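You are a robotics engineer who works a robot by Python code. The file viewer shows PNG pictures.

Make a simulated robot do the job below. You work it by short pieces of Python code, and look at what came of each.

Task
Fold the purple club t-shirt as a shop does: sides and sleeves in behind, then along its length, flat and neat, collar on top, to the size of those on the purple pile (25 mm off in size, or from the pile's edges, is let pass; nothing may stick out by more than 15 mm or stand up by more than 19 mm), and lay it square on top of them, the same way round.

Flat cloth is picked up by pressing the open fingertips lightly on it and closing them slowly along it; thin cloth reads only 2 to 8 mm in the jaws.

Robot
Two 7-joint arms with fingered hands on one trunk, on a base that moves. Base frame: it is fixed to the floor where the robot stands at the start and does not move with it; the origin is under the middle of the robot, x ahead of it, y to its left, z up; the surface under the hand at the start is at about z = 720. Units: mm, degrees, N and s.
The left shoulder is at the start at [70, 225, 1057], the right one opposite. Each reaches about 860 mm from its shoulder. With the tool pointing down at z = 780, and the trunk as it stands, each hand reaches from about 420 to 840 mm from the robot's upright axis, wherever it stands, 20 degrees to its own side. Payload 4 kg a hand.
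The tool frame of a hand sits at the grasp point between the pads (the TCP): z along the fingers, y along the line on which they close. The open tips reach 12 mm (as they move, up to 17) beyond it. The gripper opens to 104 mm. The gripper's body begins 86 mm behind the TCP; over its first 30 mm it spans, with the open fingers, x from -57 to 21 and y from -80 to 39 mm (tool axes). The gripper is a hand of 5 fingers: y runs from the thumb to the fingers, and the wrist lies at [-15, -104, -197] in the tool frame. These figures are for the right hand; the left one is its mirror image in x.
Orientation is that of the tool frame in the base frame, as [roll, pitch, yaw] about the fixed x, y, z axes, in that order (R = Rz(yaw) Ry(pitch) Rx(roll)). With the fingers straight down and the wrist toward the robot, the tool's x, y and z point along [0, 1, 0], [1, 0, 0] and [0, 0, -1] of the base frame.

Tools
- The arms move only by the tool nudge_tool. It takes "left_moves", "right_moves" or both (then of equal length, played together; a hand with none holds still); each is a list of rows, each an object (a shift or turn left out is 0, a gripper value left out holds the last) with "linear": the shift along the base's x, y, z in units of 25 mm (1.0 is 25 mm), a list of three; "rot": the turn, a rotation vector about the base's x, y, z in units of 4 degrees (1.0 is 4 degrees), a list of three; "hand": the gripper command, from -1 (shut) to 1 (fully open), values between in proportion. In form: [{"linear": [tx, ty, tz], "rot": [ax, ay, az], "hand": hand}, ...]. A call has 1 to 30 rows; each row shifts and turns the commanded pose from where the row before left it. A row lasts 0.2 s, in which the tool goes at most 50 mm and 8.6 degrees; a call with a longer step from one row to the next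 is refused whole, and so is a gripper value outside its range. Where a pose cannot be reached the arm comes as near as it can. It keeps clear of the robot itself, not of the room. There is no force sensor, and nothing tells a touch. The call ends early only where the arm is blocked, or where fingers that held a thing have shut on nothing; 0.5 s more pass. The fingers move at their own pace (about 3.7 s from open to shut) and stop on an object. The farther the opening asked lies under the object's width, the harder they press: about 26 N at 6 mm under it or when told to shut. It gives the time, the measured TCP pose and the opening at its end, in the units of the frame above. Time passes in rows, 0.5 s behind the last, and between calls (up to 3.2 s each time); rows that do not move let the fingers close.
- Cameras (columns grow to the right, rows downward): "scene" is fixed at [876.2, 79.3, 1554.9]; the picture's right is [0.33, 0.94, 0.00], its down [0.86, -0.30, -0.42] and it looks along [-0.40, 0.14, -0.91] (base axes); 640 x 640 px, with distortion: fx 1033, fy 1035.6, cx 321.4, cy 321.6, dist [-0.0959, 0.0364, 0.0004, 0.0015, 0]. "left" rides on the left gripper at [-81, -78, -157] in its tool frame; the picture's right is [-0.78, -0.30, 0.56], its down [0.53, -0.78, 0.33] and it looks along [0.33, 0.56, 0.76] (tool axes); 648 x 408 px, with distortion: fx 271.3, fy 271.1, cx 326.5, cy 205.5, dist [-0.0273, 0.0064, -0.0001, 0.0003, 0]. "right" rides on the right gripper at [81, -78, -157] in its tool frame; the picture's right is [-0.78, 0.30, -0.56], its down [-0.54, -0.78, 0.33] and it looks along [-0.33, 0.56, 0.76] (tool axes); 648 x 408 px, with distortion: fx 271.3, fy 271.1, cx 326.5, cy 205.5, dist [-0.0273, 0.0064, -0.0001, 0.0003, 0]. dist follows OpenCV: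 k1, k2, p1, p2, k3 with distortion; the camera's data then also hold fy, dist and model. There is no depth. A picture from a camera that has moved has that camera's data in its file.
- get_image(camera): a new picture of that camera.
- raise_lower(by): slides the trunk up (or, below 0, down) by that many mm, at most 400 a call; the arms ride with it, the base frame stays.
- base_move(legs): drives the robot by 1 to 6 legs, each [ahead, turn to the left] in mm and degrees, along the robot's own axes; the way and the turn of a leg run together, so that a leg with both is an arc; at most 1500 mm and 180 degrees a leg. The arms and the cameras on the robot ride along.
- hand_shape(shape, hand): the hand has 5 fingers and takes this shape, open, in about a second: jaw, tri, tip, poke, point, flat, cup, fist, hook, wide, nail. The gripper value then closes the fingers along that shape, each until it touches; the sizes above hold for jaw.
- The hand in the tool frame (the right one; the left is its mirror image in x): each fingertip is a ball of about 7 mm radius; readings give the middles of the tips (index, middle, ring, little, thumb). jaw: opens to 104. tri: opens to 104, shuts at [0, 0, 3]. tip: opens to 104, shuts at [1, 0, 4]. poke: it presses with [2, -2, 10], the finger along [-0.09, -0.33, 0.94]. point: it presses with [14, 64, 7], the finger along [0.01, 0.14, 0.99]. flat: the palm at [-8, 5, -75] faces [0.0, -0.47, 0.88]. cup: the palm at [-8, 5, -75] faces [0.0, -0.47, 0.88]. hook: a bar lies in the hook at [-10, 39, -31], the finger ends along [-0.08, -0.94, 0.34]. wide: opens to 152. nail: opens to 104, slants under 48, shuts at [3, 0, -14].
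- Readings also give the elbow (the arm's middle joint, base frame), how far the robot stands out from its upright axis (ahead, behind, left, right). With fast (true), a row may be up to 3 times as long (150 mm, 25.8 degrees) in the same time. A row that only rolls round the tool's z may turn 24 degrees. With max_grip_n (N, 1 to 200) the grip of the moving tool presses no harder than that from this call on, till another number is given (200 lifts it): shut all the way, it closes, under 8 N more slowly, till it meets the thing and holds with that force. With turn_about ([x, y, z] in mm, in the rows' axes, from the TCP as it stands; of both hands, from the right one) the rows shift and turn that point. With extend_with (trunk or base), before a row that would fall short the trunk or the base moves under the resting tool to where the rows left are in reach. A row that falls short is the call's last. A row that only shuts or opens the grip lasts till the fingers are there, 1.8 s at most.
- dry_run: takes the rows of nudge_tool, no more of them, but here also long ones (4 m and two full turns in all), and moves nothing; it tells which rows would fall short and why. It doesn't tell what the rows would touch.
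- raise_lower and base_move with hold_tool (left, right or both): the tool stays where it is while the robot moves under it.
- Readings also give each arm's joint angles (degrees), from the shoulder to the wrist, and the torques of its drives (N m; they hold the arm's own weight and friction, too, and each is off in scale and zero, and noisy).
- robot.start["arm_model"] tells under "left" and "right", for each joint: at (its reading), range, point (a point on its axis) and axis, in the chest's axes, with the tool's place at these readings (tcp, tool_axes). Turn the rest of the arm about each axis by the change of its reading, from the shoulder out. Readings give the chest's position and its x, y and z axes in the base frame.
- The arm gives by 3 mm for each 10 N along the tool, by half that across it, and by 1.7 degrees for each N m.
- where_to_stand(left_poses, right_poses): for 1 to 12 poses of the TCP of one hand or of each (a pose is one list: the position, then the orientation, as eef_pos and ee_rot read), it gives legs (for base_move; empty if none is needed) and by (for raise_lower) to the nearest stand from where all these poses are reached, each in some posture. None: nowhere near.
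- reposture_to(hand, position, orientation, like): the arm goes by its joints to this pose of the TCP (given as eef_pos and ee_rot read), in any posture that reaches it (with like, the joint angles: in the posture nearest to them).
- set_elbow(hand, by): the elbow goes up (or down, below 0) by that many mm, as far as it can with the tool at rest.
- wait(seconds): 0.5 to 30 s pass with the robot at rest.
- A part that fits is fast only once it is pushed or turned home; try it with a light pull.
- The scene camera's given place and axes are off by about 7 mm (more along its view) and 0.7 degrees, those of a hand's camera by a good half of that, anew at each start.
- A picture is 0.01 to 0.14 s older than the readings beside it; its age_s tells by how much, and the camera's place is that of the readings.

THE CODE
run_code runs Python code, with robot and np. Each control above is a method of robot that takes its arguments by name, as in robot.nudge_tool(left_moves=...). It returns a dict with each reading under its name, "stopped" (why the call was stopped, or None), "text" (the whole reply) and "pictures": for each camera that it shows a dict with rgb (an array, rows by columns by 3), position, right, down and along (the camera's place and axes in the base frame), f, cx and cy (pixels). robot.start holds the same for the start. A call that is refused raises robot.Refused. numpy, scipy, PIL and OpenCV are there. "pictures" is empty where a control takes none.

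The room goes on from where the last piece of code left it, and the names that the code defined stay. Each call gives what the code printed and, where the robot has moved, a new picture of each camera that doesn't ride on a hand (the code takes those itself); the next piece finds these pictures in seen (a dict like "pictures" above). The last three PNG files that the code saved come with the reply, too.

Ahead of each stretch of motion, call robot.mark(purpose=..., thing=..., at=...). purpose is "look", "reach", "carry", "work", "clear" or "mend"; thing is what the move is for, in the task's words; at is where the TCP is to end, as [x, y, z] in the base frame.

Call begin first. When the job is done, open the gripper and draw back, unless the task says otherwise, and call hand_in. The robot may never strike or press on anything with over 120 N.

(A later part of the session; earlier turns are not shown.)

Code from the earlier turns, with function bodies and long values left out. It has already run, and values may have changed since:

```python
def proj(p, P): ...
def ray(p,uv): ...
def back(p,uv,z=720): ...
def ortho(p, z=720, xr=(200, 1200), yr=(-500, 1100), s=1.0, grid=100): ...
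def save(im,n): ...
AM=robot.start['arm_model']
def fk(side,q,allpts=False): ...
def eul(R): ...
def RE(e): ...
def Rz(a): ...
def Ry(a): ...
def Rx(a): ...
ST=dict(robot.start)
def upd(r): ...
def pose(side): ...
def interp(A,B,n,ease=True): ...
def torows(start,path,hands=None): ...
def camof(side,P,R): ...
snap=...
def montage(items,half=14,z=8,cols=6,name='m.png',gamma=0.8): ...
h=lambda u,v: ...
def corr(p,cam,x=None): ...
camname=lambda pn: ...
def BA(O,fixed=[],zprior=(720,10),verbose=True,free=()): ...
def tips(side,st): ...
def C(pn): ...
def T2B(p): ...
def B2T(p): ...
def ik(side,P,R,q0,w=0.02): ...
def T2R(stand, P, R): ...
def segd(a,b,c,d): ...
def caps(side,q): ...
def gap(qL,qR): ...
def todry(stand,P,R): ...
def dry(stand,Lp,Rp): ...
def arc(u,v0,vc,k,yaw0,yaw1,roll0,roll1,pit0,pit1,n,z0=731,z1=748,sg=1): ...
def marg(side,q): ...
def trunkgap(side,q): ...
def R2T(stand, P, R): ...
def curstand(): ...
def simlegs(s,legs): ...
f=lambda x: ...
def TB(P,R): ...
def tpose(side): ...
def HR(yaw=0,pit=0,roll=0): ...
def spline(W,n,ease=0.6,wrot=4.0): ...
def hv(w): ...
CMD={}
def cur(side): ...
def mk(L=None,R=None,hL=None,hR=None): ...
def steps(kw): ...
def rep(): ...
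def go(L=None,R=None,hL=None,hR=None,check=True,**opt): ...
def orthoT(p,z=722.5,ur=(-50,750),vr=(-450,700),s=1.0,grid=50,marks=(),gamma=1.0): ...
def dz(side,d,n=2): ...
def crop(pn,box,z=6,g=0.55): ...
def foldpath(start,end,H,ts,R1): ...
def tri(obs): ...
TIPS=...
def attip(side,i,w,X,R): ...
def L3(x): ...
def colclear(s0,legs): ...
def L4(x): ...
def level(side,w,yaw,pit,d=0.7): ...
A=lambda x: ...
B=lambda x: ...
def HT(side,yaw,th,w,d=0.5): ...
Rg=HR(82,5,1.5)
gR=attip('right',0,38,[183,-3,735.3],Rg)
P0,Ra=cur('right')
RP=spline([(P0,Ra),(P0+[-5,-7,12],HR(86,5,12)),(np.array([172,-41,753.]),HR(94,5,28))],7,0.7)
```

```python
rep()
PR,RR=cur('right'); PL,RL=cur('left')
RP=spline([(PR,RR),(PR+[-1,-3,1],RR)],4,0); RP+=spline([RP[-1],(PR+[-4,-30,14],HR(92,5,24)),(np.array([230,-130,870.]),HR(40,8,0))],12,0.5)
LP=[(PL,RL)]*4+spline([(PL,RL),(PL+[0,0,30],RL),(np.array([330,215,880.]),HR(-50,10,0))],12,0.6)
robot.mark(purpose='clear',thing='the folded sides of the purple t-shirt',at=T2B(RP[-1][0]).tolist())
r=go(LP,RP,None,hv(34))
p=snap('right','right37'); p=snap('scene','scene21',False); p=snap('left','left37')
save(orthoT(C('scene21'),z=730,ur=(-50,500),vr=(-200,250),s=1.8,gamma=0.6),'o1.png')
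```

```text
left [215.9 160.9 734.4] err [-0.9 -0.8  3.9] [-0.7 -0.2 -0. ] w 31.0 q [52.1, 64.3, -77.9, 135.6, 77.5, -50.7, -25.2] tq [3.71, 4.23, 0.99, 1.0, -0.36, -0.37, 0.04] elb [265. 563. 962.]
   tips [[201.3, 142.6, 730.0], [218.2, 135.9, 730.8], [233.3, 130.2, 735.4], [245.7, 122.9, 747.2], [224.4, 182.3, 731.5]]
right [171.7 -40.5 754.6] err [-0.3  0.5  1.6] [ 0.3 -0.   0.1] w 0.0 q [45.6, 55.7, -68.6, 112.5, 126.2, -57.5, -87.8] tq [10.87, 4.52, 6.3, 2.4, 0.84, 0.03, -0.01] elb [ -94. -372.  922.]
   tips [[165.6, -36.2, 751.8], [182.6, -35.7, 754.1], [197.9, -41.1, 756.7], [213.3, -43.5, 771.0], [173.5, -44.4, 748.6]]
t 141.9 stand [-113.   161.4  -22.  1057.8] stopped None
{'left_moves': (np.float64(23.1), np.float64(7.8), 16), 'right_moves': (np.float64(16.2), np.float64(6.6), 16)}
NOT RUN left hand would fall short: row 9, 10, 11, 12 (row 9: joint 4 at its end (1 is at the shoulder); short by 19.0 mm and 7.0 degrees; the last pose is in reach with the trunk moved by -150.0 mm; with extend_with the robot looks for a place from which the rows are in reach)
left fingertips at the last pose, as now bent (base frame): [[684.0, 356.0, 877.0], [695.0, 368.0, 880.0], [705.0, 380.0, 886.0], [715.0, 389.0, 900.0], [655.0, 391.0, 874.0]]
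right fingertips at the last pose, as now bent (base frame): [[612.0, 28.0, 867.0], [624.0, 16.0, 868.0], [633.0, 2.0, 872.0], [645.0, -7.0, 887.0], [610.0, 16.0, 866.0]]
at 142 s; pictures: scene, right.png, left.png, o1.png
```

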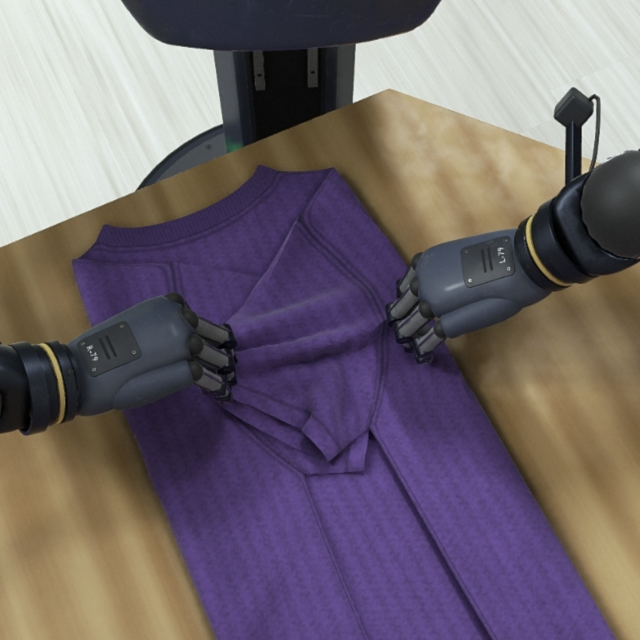

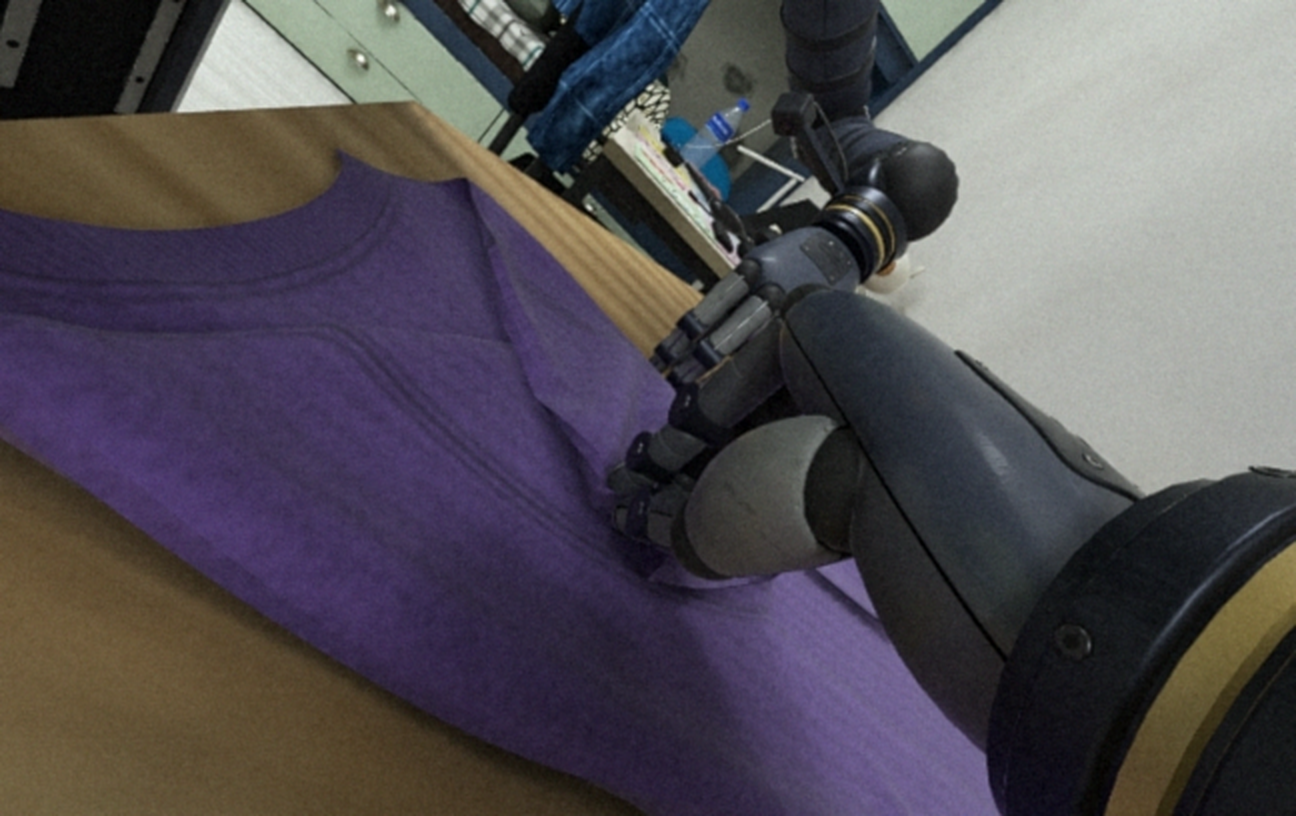

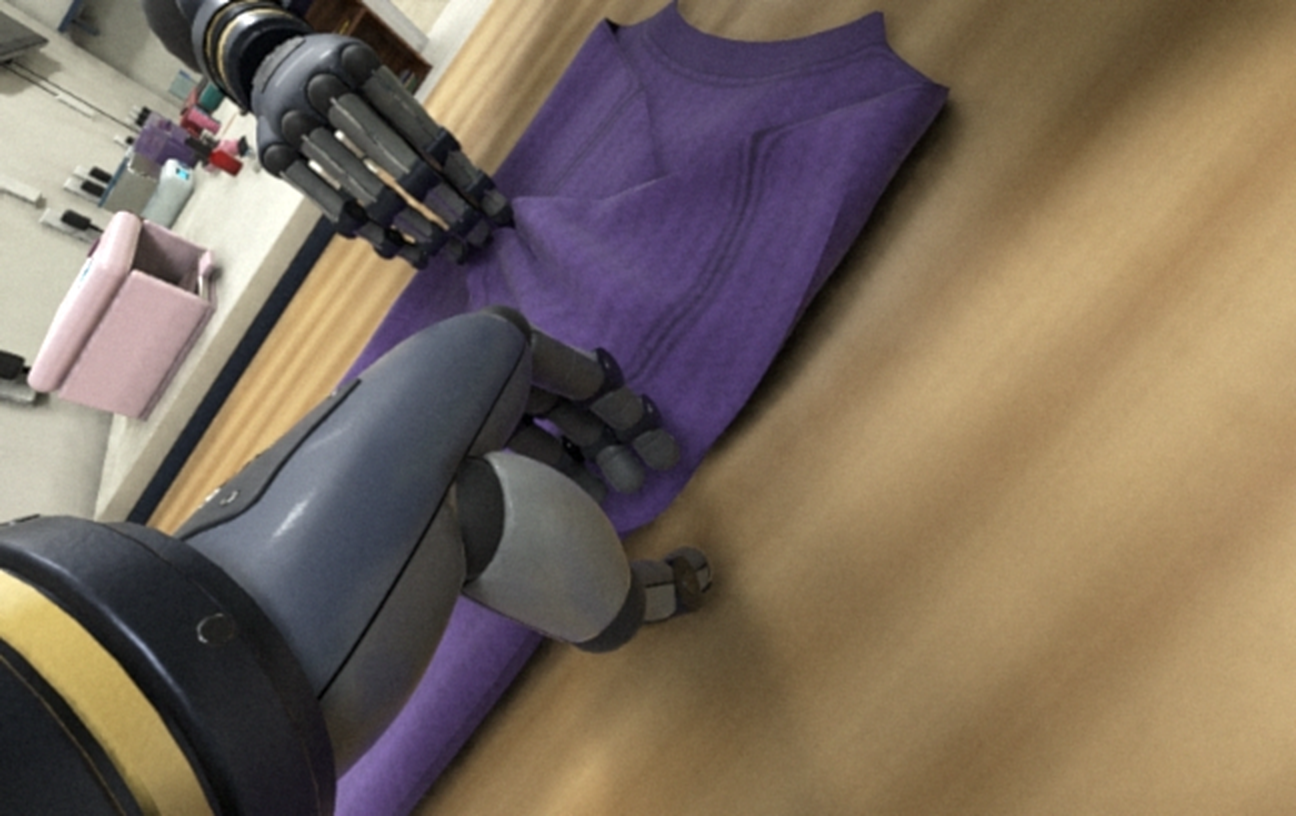

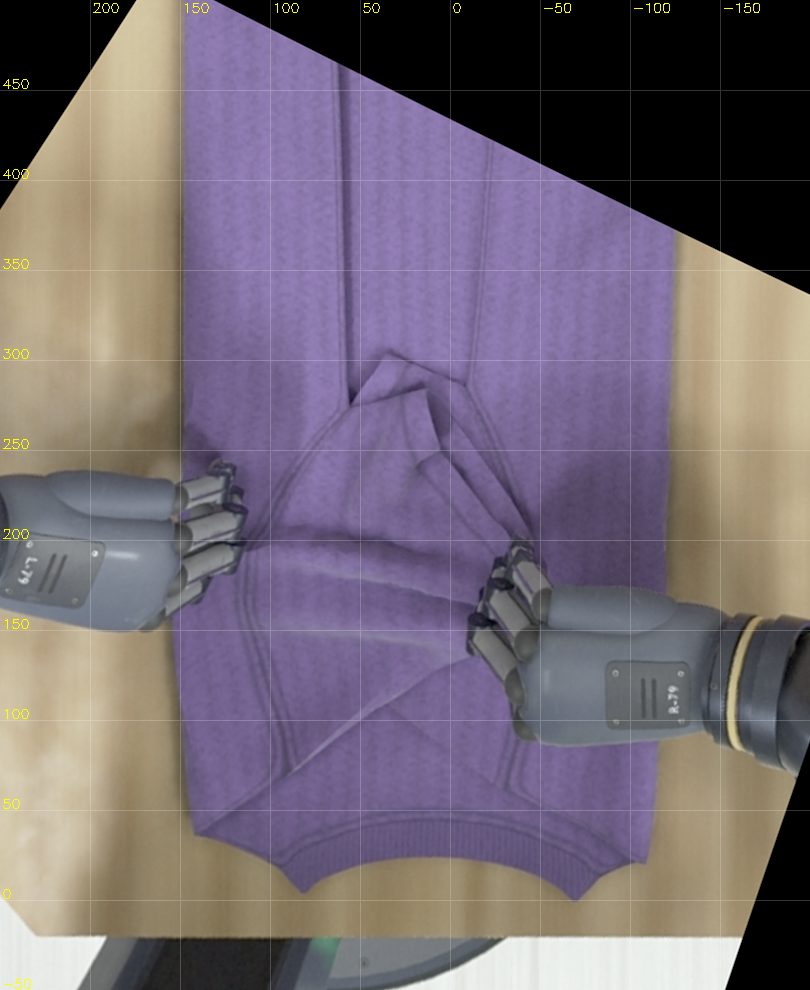

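```python
rep()
```

```text
left [215.9 160.9 734.4] err [-0.9 -0.8  3.9] [-0.7 -0.2 -0. ] w 31.0 q [52.1, 64.3, -77.9, 135.6, 77.5, -50.7, -25.2] tq [3.71, 4.23, 0.99, 1.0, -0.36, -0.37, 0.04] elb [265. 563. 962.]
   tips [[201.3, 142.6, 730.0], [218.2, 135.9, 730.8], [233.3, 130.2, 735.4], [245.7, 122.9, 747.2], [224.4, 182.3, 731.5]]
right [171.7 -40.5 754.6] err [-0.3  0.5  1.6] [ 0.3 -0.   0.1] w 0.0 q [45.6, 55.7, -68.6, 112.5, 126.2, -57.5, -87.8] tq [10.87, 4.52, 6.3, 2.4, 0.84, 0.03, -0.01] elb [ -94. -372.  922.]
   tips [[165.6, -36.2, 751.8], [182.6, -35.7, 754.1], [197.9, -41.1, 756.7], [213.3, -43.5, 771.0], [173.5, -44.4, 748.6]]
t 141.9 stand [-113.   161.4  -22.  1057.8] stopped None
at 142 s; pictures: none, as the robot has not moved
```

```python
snap('scene','scene22'); snap('left','left38'); snap('right','right38')
print(CMD)
```

```text
{'left': (array([216.80631471, 161.68891849, 730.5       ]), array([[ 9.27183855e-01, -3.74606593e-01, -4.58760766e-17],
       [-3.74606593e-01, -9.27183855e-01, -1.13547274e-16],
       [ 6.16297582e-33,  1.22464680e-16, -1.00000000e+00]])), 'right': (array([172., -41., 753.]), array([[-0.99376802, -0.06949103,  0.08715574],
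       [-0.02077384,  0.88365101,  0.46768508],
       [-0.10951518,  0.46295992, -0.87958771]]))}
at 142 s; pictures: scene.png, left.png, right.png
```

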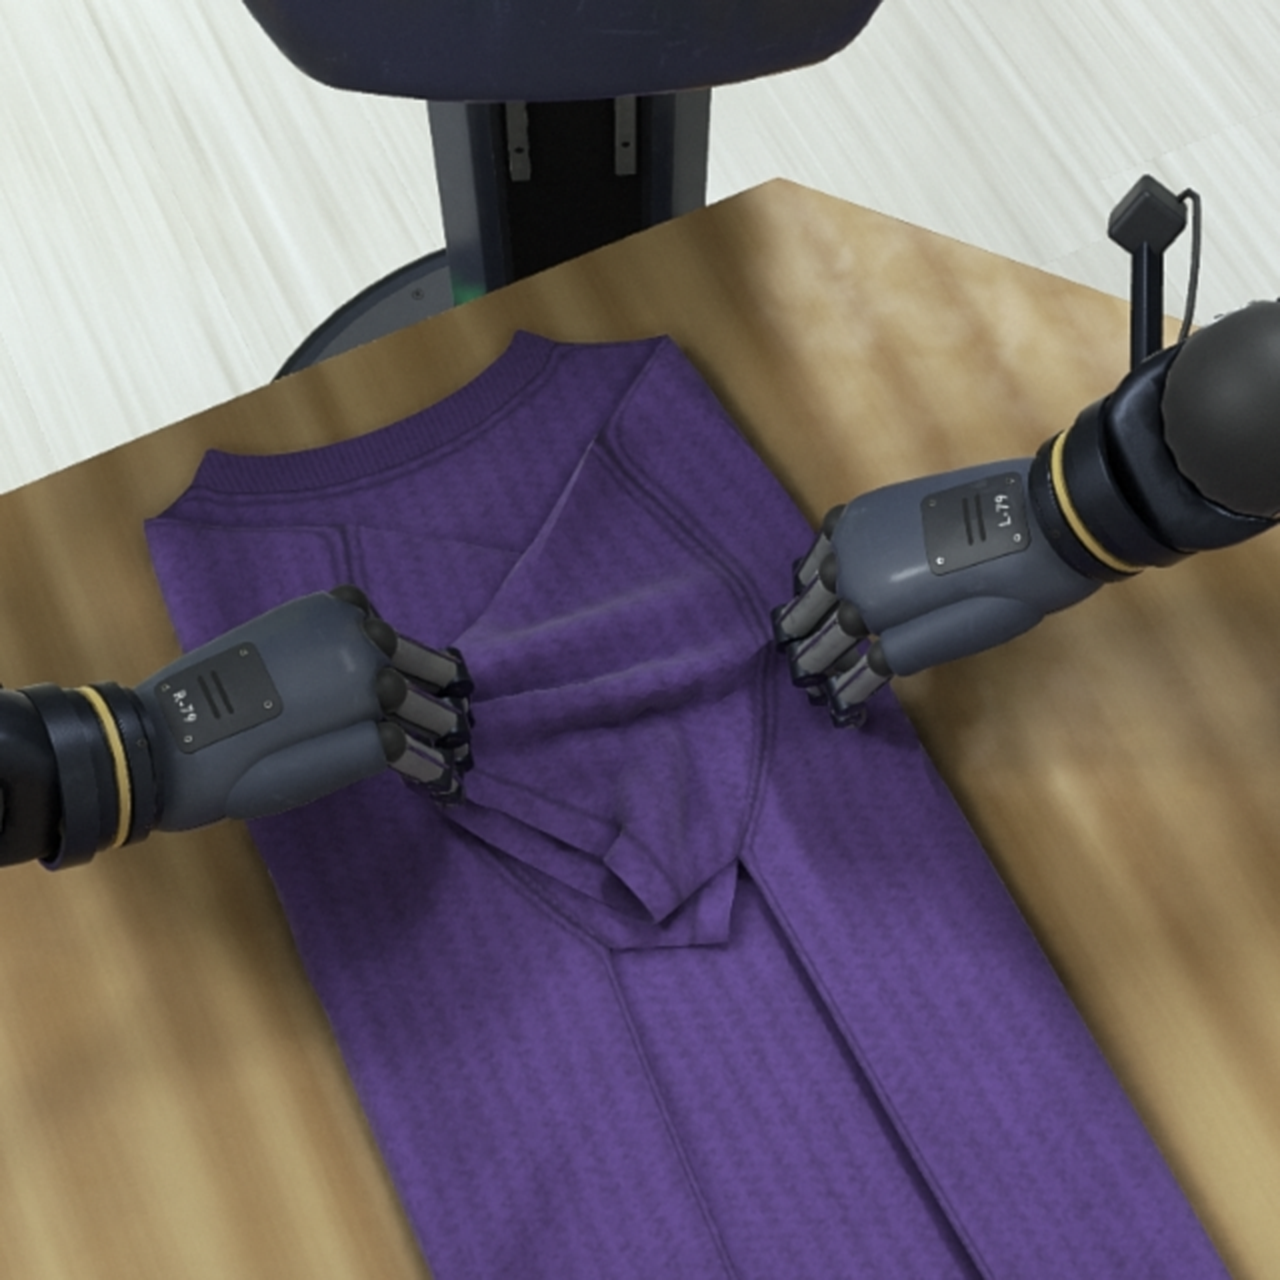

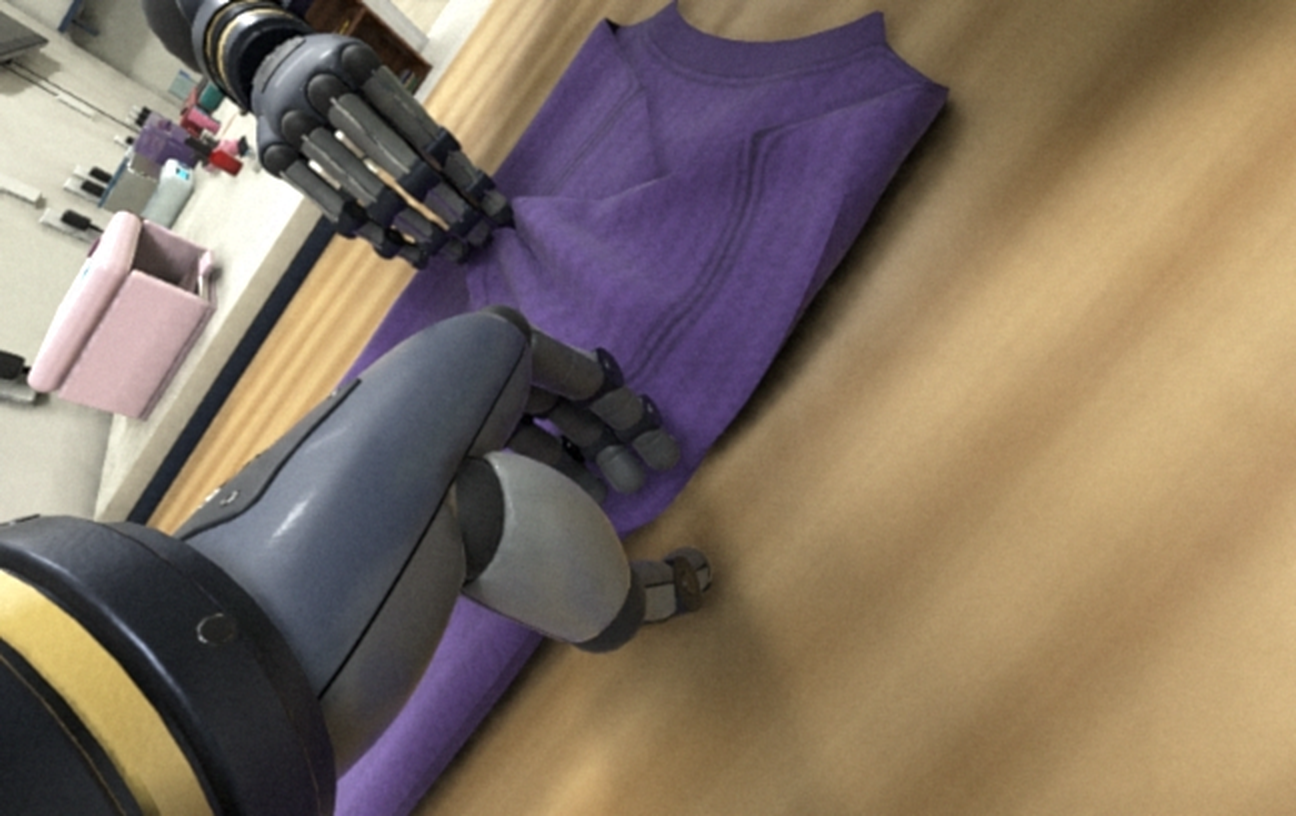

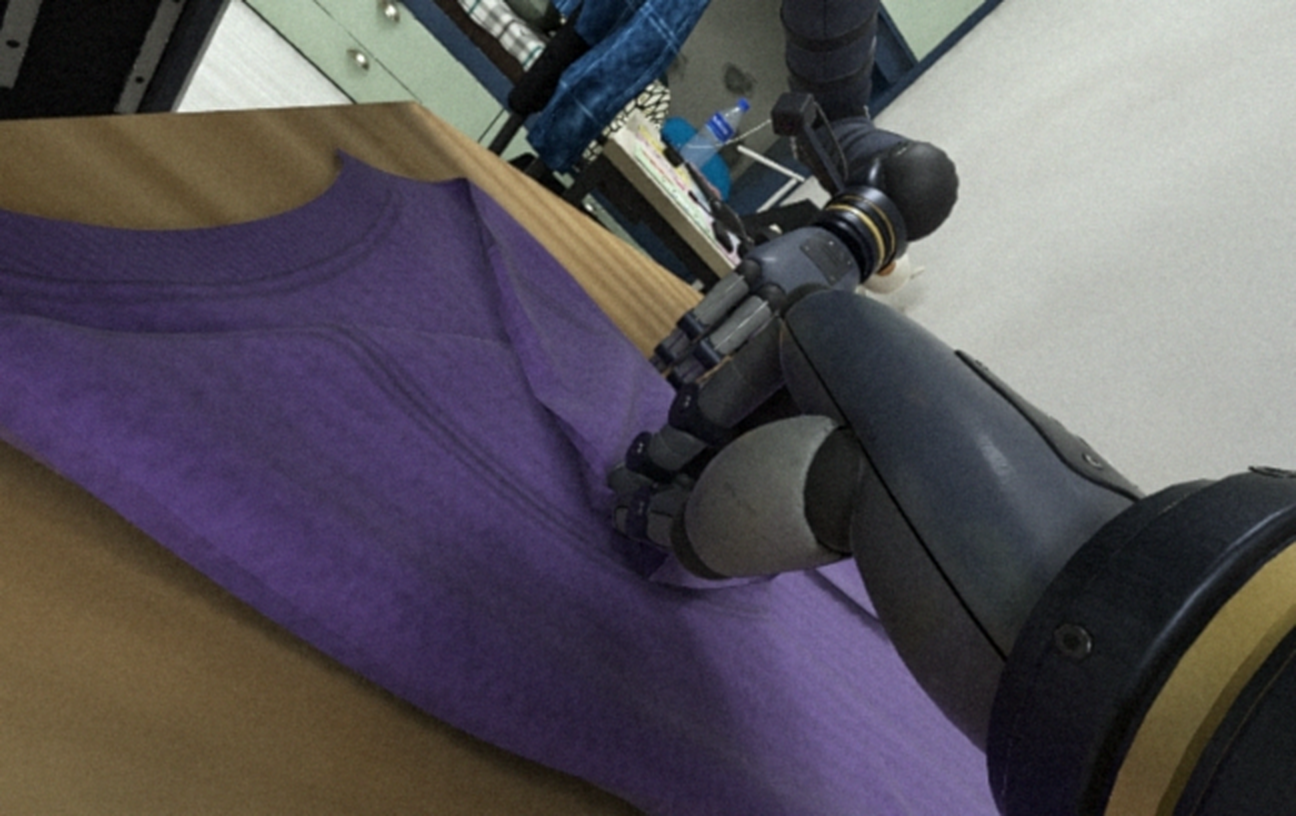

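```python
def tst(stand,Lp,Rp):
    d=dry(stand,Lp,Rp); t=d['text']
    print(np.round(stand), 'OK' if 'every row is in reach' in t else t[:600])
def wr(side,stand,P,R):
    p,r=T2R(stand,P,R); w=p+r@np.array([15 if side=='left' else -15,-104,-197]); sh=np.array(AM[side]['point'][1]); return np.linalg.norm(w-sh).round(),w.round()
print('now',wr('left',curstand(),*cur('left')),wr('right',curstand(),*cur('right')))
for hd in(-8,-5,-2):
  for zc in(1057,):
    S=(-113,161,hd,zc)
    Lg=(np.array([655,98,735.]),HR(-10,0)); Rg=(np.array([655,-80,735.]),HR(10,0))
    print(hd,wr('left',S,*Lg),wr('right',S,*Rg))
    for side,g,q0 in(('left',Lg,ST['left_joint angles']),('right',Rg,ST['right_joint angles'])):
        q,e=ik(side,*T2R(S,*g),np.array(AM[side]['at'])); print('  ',side,q.round(),round(e,1))
print(AM['left']['range'],AM['left']['at'])
```

```text
now (np.float64(283.0), array([ 321.,  228., -130.])) (np.float64(388.0), array([ 414., -249., -178.]))
-8 (np.float64(630.0), array([ 666.,   63., -125.])) (np.float64(644.0), array([ 700., -178., -125.]))
   left [ 70.  -4. -54.  29.  31. -55.  30.] 0.1
   right [ 77.  -0. -69.   9.  76. -44. -14.] 1.6
-5 (np.float64(642.0), array([ 668.,   28., -125.])) (np.float64(632.0), array([ 690., -215., -125.]))
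   left [ 75. -14. -53.  10.  34. -47.  24.] 0.5
   right [ 75.  12. -75.  27.  73. -46.  -1.] 0.1
-2 (np.float64(654.0), array([ 669.,   -7., -125.])) (np.float64(621.0), array([ 677., -250., -125.]))
   left [ 76. -18. -54.   7.  35. -44.  23.] 8.9
   right [ 74.  20. -77.  37.  71. -46.   6.] 0.1
[[-66.0, 170.0], [-23.0, 147.0], [-147.0, 147.0], [2.0, 144.0], [-164.0, 164.0], [-115.0, 115.0], [-172.0, 172.0]] [55.92, 57.35, -27.88, 115.38, 59.82, -98.12, 36.52]
at 142 s; pictures: none, as the robot has not moved
```

```python
S0=curstand(); S1=simlegs(S0,[[30,16]]); print(S1)
def pre(P,R):  # pose now that becomes (P,R) after the base leg
    p,r=T2R((*S1,0),P,R); M=Rz(S0[2]); return (M@p+[S0[0],S0[1],0],M@r)
PR,RR=cur('right'); PL,RL=cur('left')
Rend=pre([400,-70,880],HR(25,10,0)); Lend=pre([470,230,880],HR(-30,10,0)); print(Rend[0],Lend[0])
r1=(PR+[-4,-30,14],RR)
Rp=[(PR,RR)]*2+spline([(PR,RR),r1],4,0.3)+spline([r1,(r1[0]+[15,-35,45],HR(85,5,22)),Rend],16,0.5)
l1=(PL+[0,0,30],RL)
Lp=[(PL,RL)]*6+spline([(PL,RL),l1,(PL+[90,5,85],HR(-100,3,0)),Lend],16,0.4)
kw=mk(Lp,Rp,[None]*9+[hv(40)],[hv(34)]+[None]*9+[hv(40)]); print(steps(kw)); print(robot.dry_run(**kw)['text'])
for a,b in zip(Lp,Rp): print(a[0].round(),b[0].round(),np.linalg.norm(a[0]-b[0]).round())
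```

```text
[-84.00367268 154.18986185  -6.03884326]
[ 290.44594694 -187.4709912   880.        ] [440.4254724   81.61290268 880.        ]
{'left_moves': (np.float64(29.5), np.float64(6.8), 22), 'right_moves': (np.float64(19.0), np.float64(7.3), 22)}
every row is in reach
left fingertips at the last pose, as now bent (base frame): [[810.0, 238.0, 879.0], [821.0, 251.0, 880.0], [830.0, 263.0, 885.0], [839.0, 274.0, 899.0], [780.0, 271.0, 873.0]]
right fingertips at the last pose, as now bent (base frame): [[683.0, -22.0, 877.0], [687.0, -38.0, 878.0], [687.0, -55.0, 882.0], [692.0, -69.0, 896.0], [675.0, -31.0, 876.0]]
[217. 162. 730.] [172. -41. 753.] 209.0
[217. 162. 730.] [172. -41. 753.] 209.0
[217. 162. 730.] [171. -48. 756.] 216.0
[217. 162. 730.] [170. -56. 760.] 225.0
[217. 162. 730.] [169. -64. 764.] 234.0
[217. 162. 730.] [168. -71. 767.] 241.0
[217. 162. 747.] [171. -80. 779.] 248.0
[217. 162. 762.] [175. -91. 793.] 258.0
[224. 162. 775.] [ 180. -102.  807.] 270.0
[243. 164. 788.] [ 187. -111.  817.] 282.0
[269. 165. 800.] [ 194. -121.  827.] 298.0
[296. 166. 811.] [ 203. -132.  836.] 314.0
[317. 166. 821.] [ 212. -143.  845.] 327.0
[336. 163. 831.] [ 221. -153.  854.] 337.0
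[355. 157. 841.] [ 231. -162.  861.] 343.0
[372. 148. 850.] [ 241. -170.  867.] 345.0
[388. 138. 858.] [ 251. -176.  872.] 343.0
[402. 126. 865.] [ 261. -181.  876.] 339.0
[415. 114. 870.] [ 270. -184.  878.] 332.0
[425. 102. 874.] [ 278. -186.  879.] 324.0
[434.  91. 878.] [ 285. -187.  880.] 316.0
[440.  82. 880.] [ 290. -187.  880.] 308.0
at 142 s; pictures: scene
```

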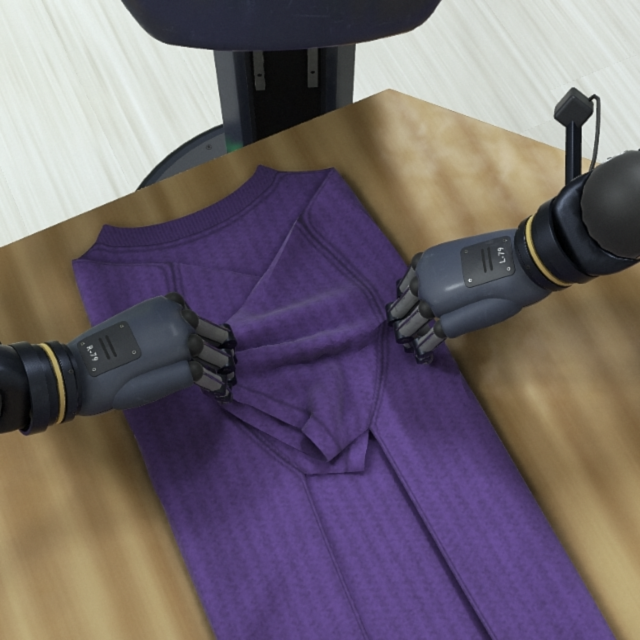

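```python
robot.mark(purpose='clear',thing='purple club t-shirt (left sleeve)',at=T2B(Rend[0]).tolist())
r=go(Lp,Rp,[None]*9+[hv(40)],[hv(34)]+[None]*9+[hv(40)])
snap('scene','scene23'); snap('left','left39'); snap('right','right39')
```

```text
{'left_moves': (np.float64(29.5), np.float64(6.8), 22), 'right_moves': (np.float64(19.0), np.float64(7.3), 22)}
left [440.2  81.3 879.8] err [-0.2 -0.3 -0.2] [0.  0.1 0.1] w 39.2 q [70.7, 48.4, -66.6, 120.5, 48.2, -73.7, 44.0] tq [10.99, 1.03, 5.45, 0.36, -0.74, 0.72, 0.05] elb [331. 478. 988.]
   tips [[454.7, 58.8, 879.1], [467.3, 69.3, 880.6], [477.8, 80.2, 887.3], [487.9, 90.5, 899.6], [421.8, 100.2, 872.5]]
right [ 291.2 -187.2  881. ] err [0.7 0.3 1. ] [ 0.1 -0.2 -0.3] w 39.7 q [72.5, 61.9, -69.4, 127.1, 57.1, -62.1, 36.3] tq [11.66, 2.36, 6.64, 0.82, -0.63, 0.72, -0.09] elb [ -86. -397. 1013.]
   tips [[316.7, -177.3, 880.8], [319.7, -193.8, 882.3], [321.3, -209.8, 887.8], [323.2, -223.3, 900.8], [264.2, -192.1, 872.6]]
t 147.4 stand [-113.   161.4  -22.  1057.5] stopped None
at 147 s; pictures: scene, scene.png, left.png, right.png
```

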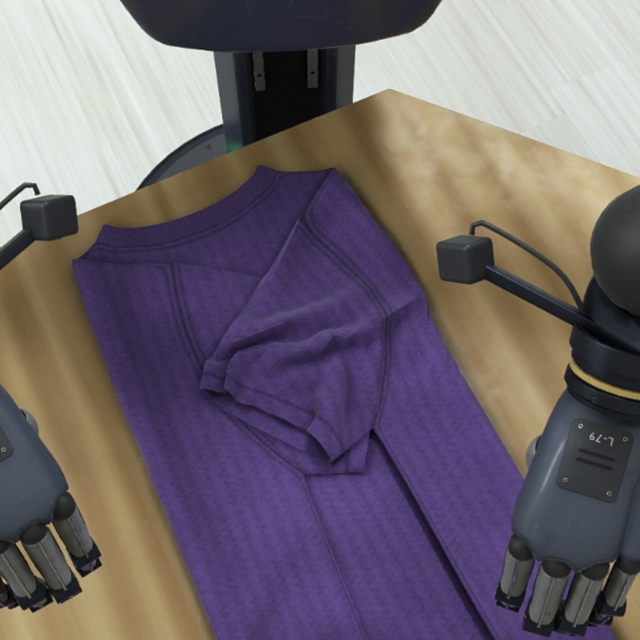

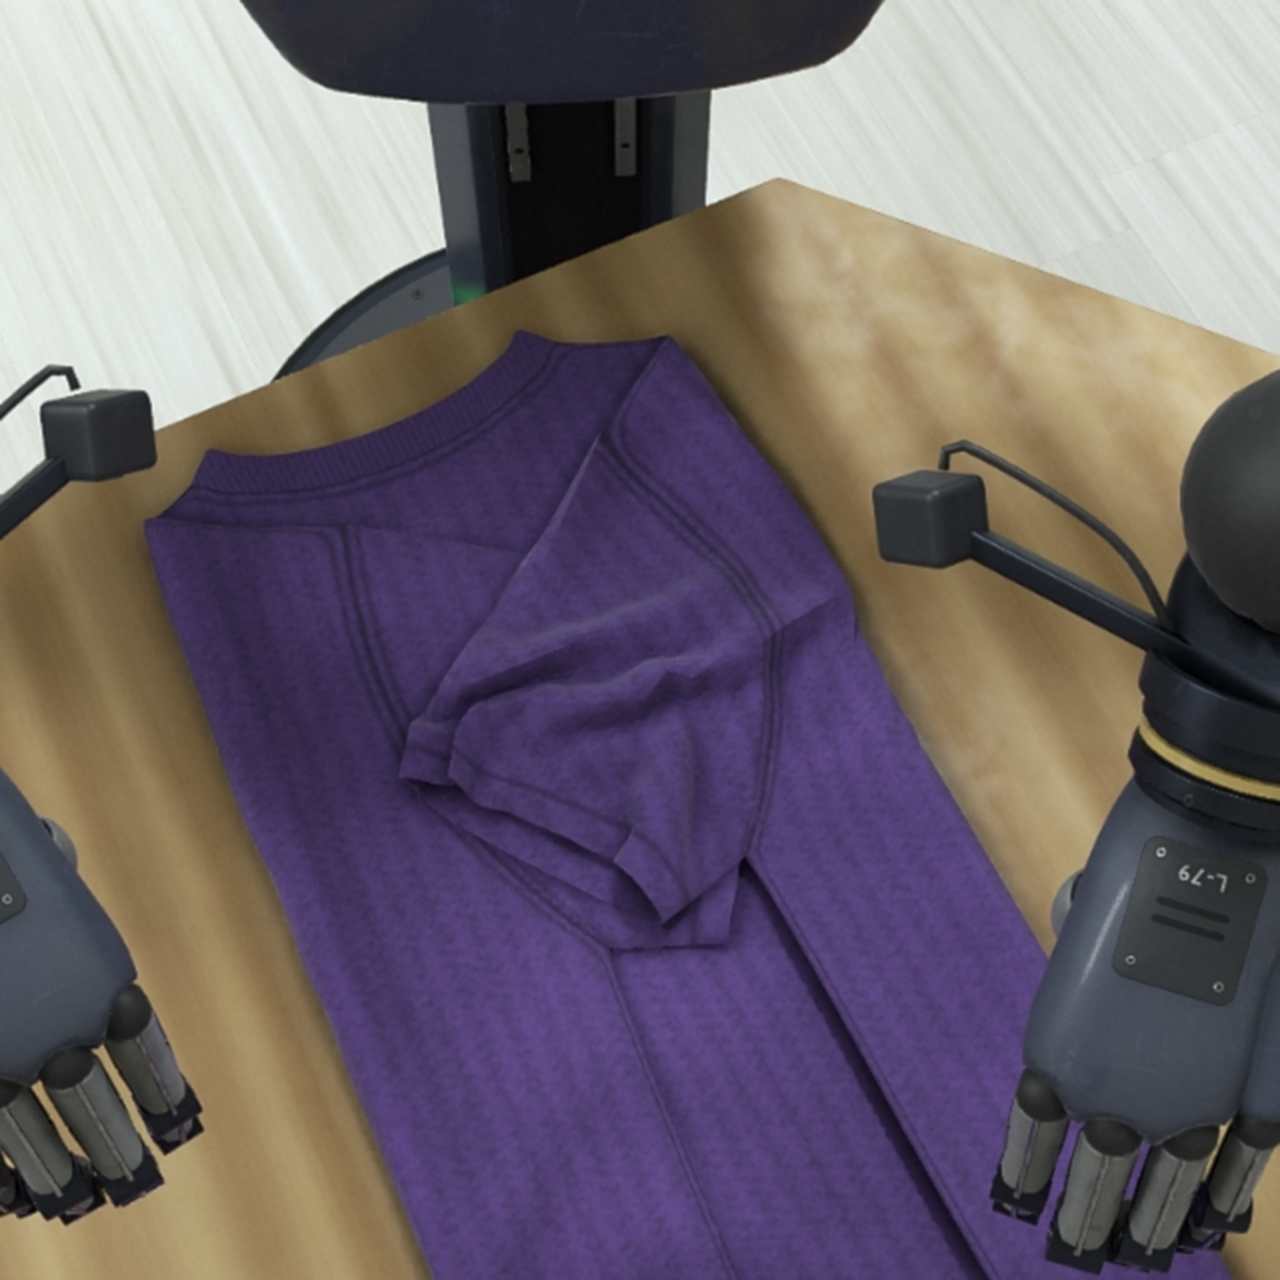

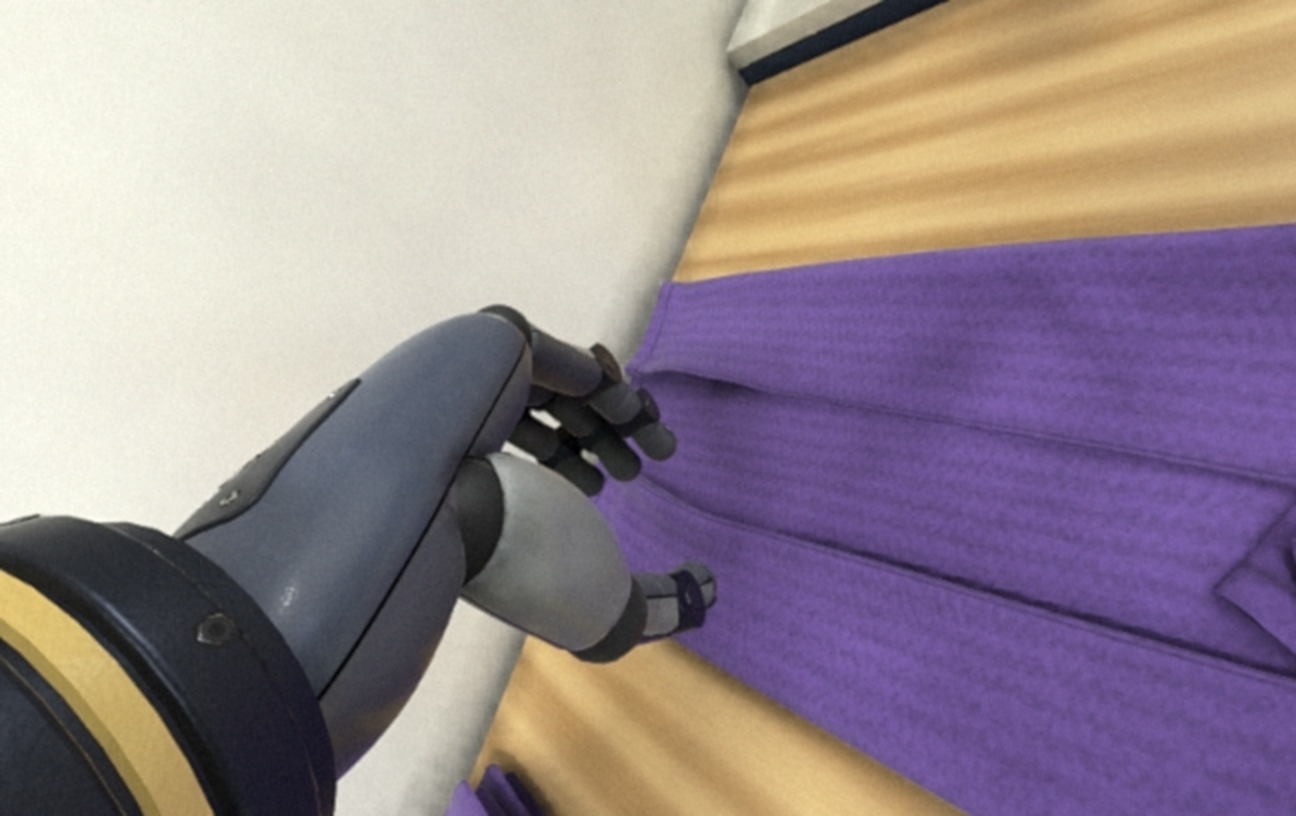

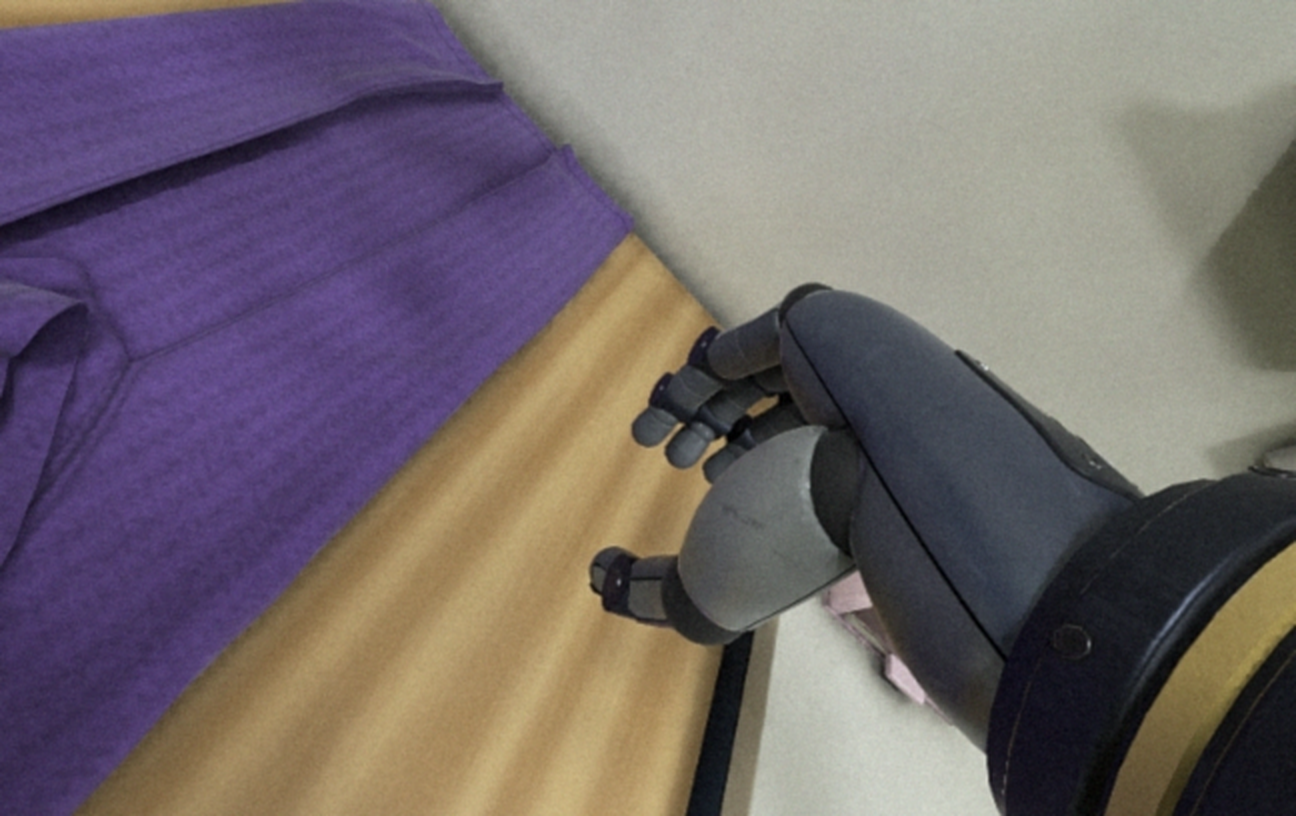

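```python
save(orthoT(C('scene23'),730,(-30,560),(-200,230),2.0,gamma=0.7),'a.png')
save(np.hstack([orthoT(C('left39'),726,(300,740),(-200,230),1.6,gamma=0.8),orthoT(C('right39'),726,(300,740),(-200,230),1.6,gamma=0.8)]),'b.png')
save(crop('scene23',(170,200,450,490),4,0.6),'c.png')
```

```text
at 147 s; pictures: a.png, b.png, c.png
```

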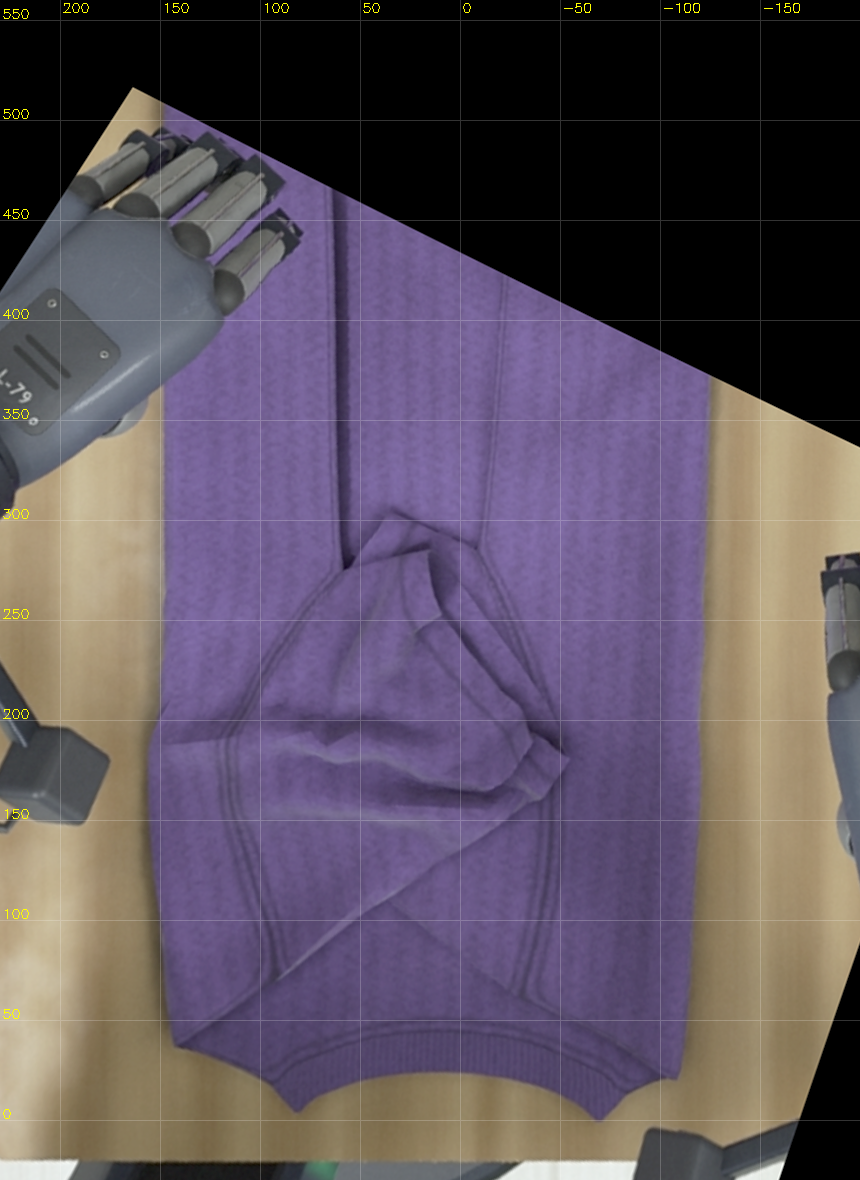

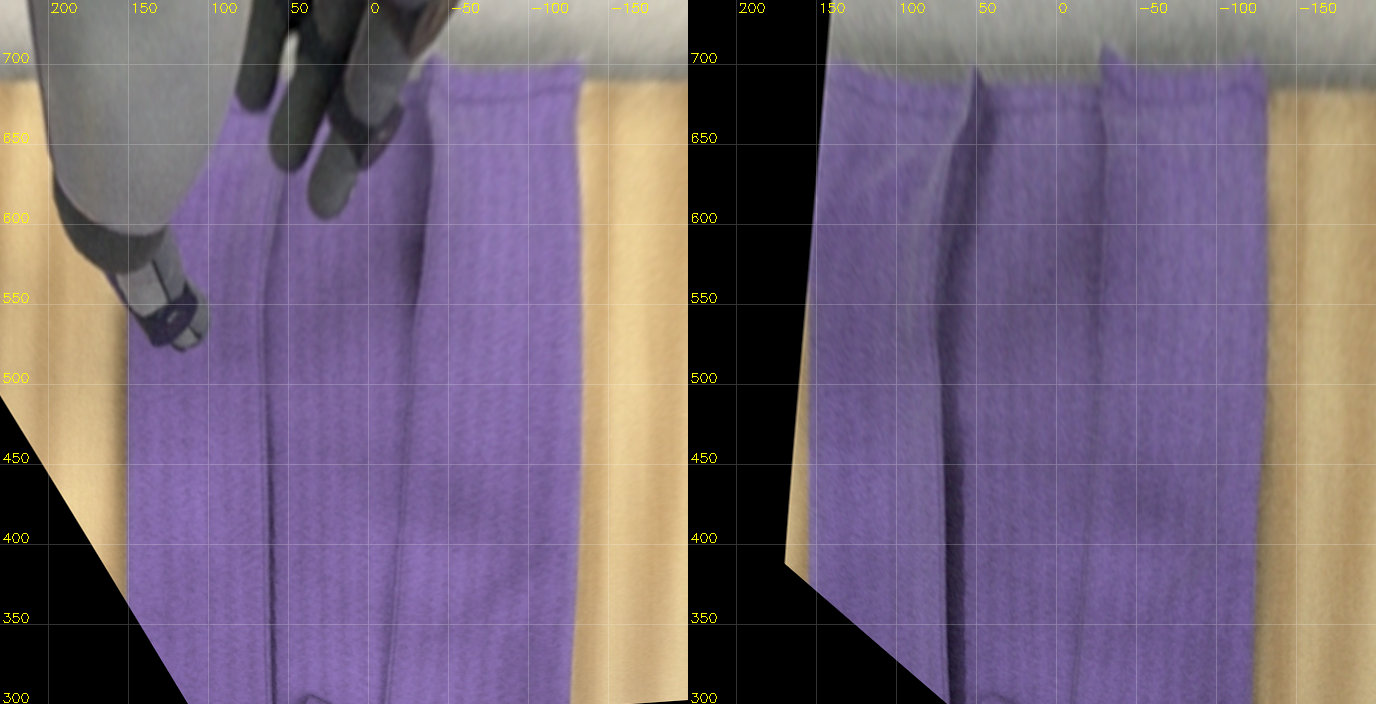

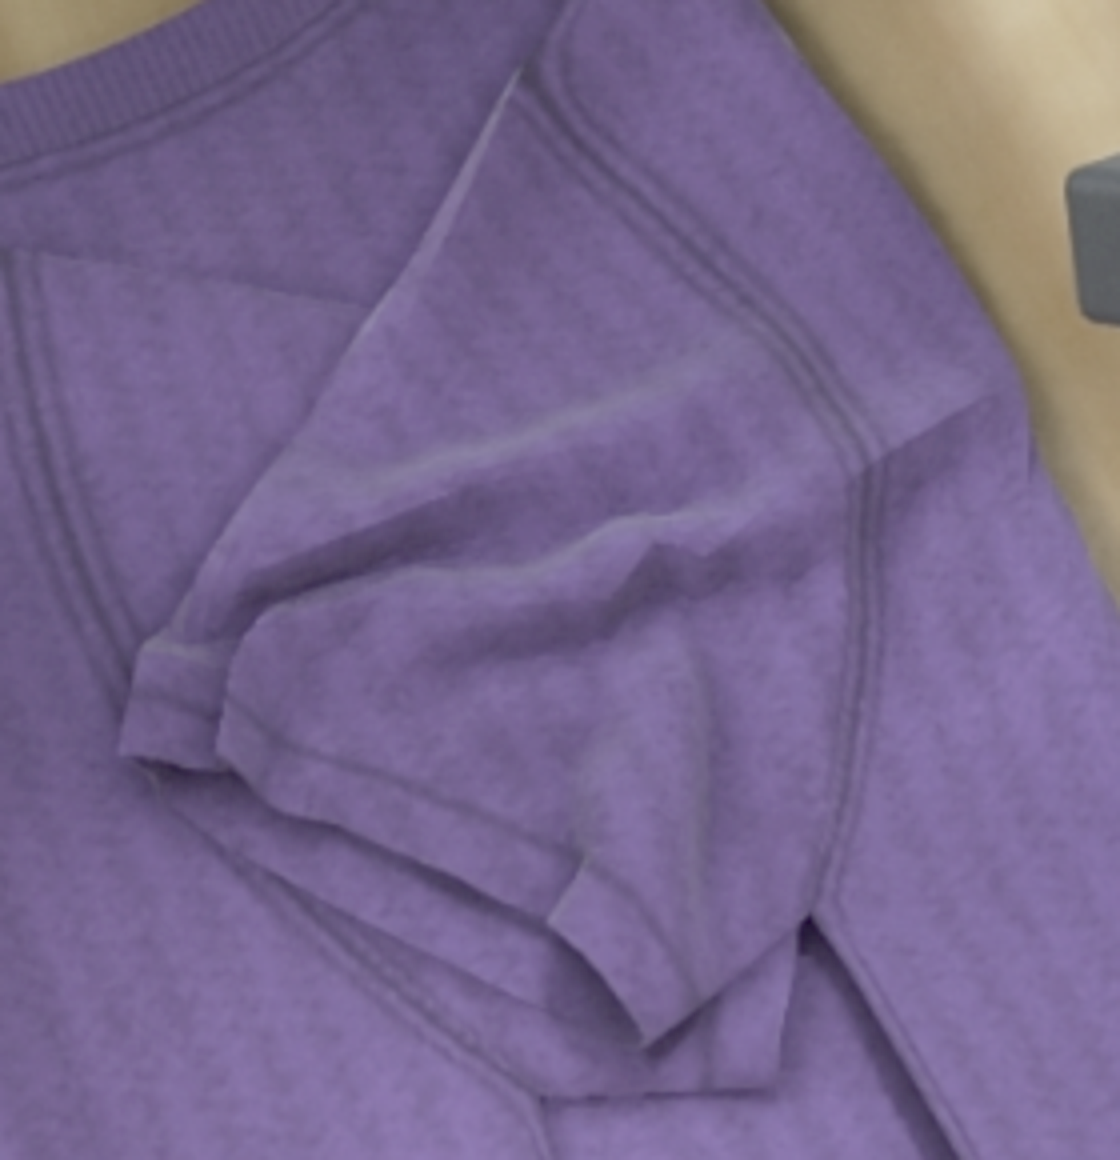

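```python
save(crop('right39',(0,100,110,300),6,0.6),'a.png')
save(crop('right39',(180,0,340,140),7,0.6),'b.png')
save(crop('left39',(280,120,400,280),7,0.7),'c.png')
print('ridge',tri([('scene23',(170+549/4,200+918/4)),('right39',h(86,306))]))
print('R underarm',tri([('scene23',(170+540/4,200+1098/4)),('right39',h(131,360))]))
print('R hem outer',tri([('left39',h(665,283)),('right39',h(634,220))]))
print('R hem inner',tri([('left39',h(628,372)),('right39',h(568,145))]))
```

```text
ridge (array([2.697e+02, 1.000e-01, 7.800e+02]), [3.6, 3.6])
R underarm (array([285.4,  -7.3, 727.7]), [0.4, 0.4])
R hem outer (array([ 688.1, -126.9,  733.3]), [0.5, 0.5])
R hem inner (array([686. , -32.5, 736.5]), [1.4, 1.4])
at 147 s; pictures: a.png, b.png, c.png
```

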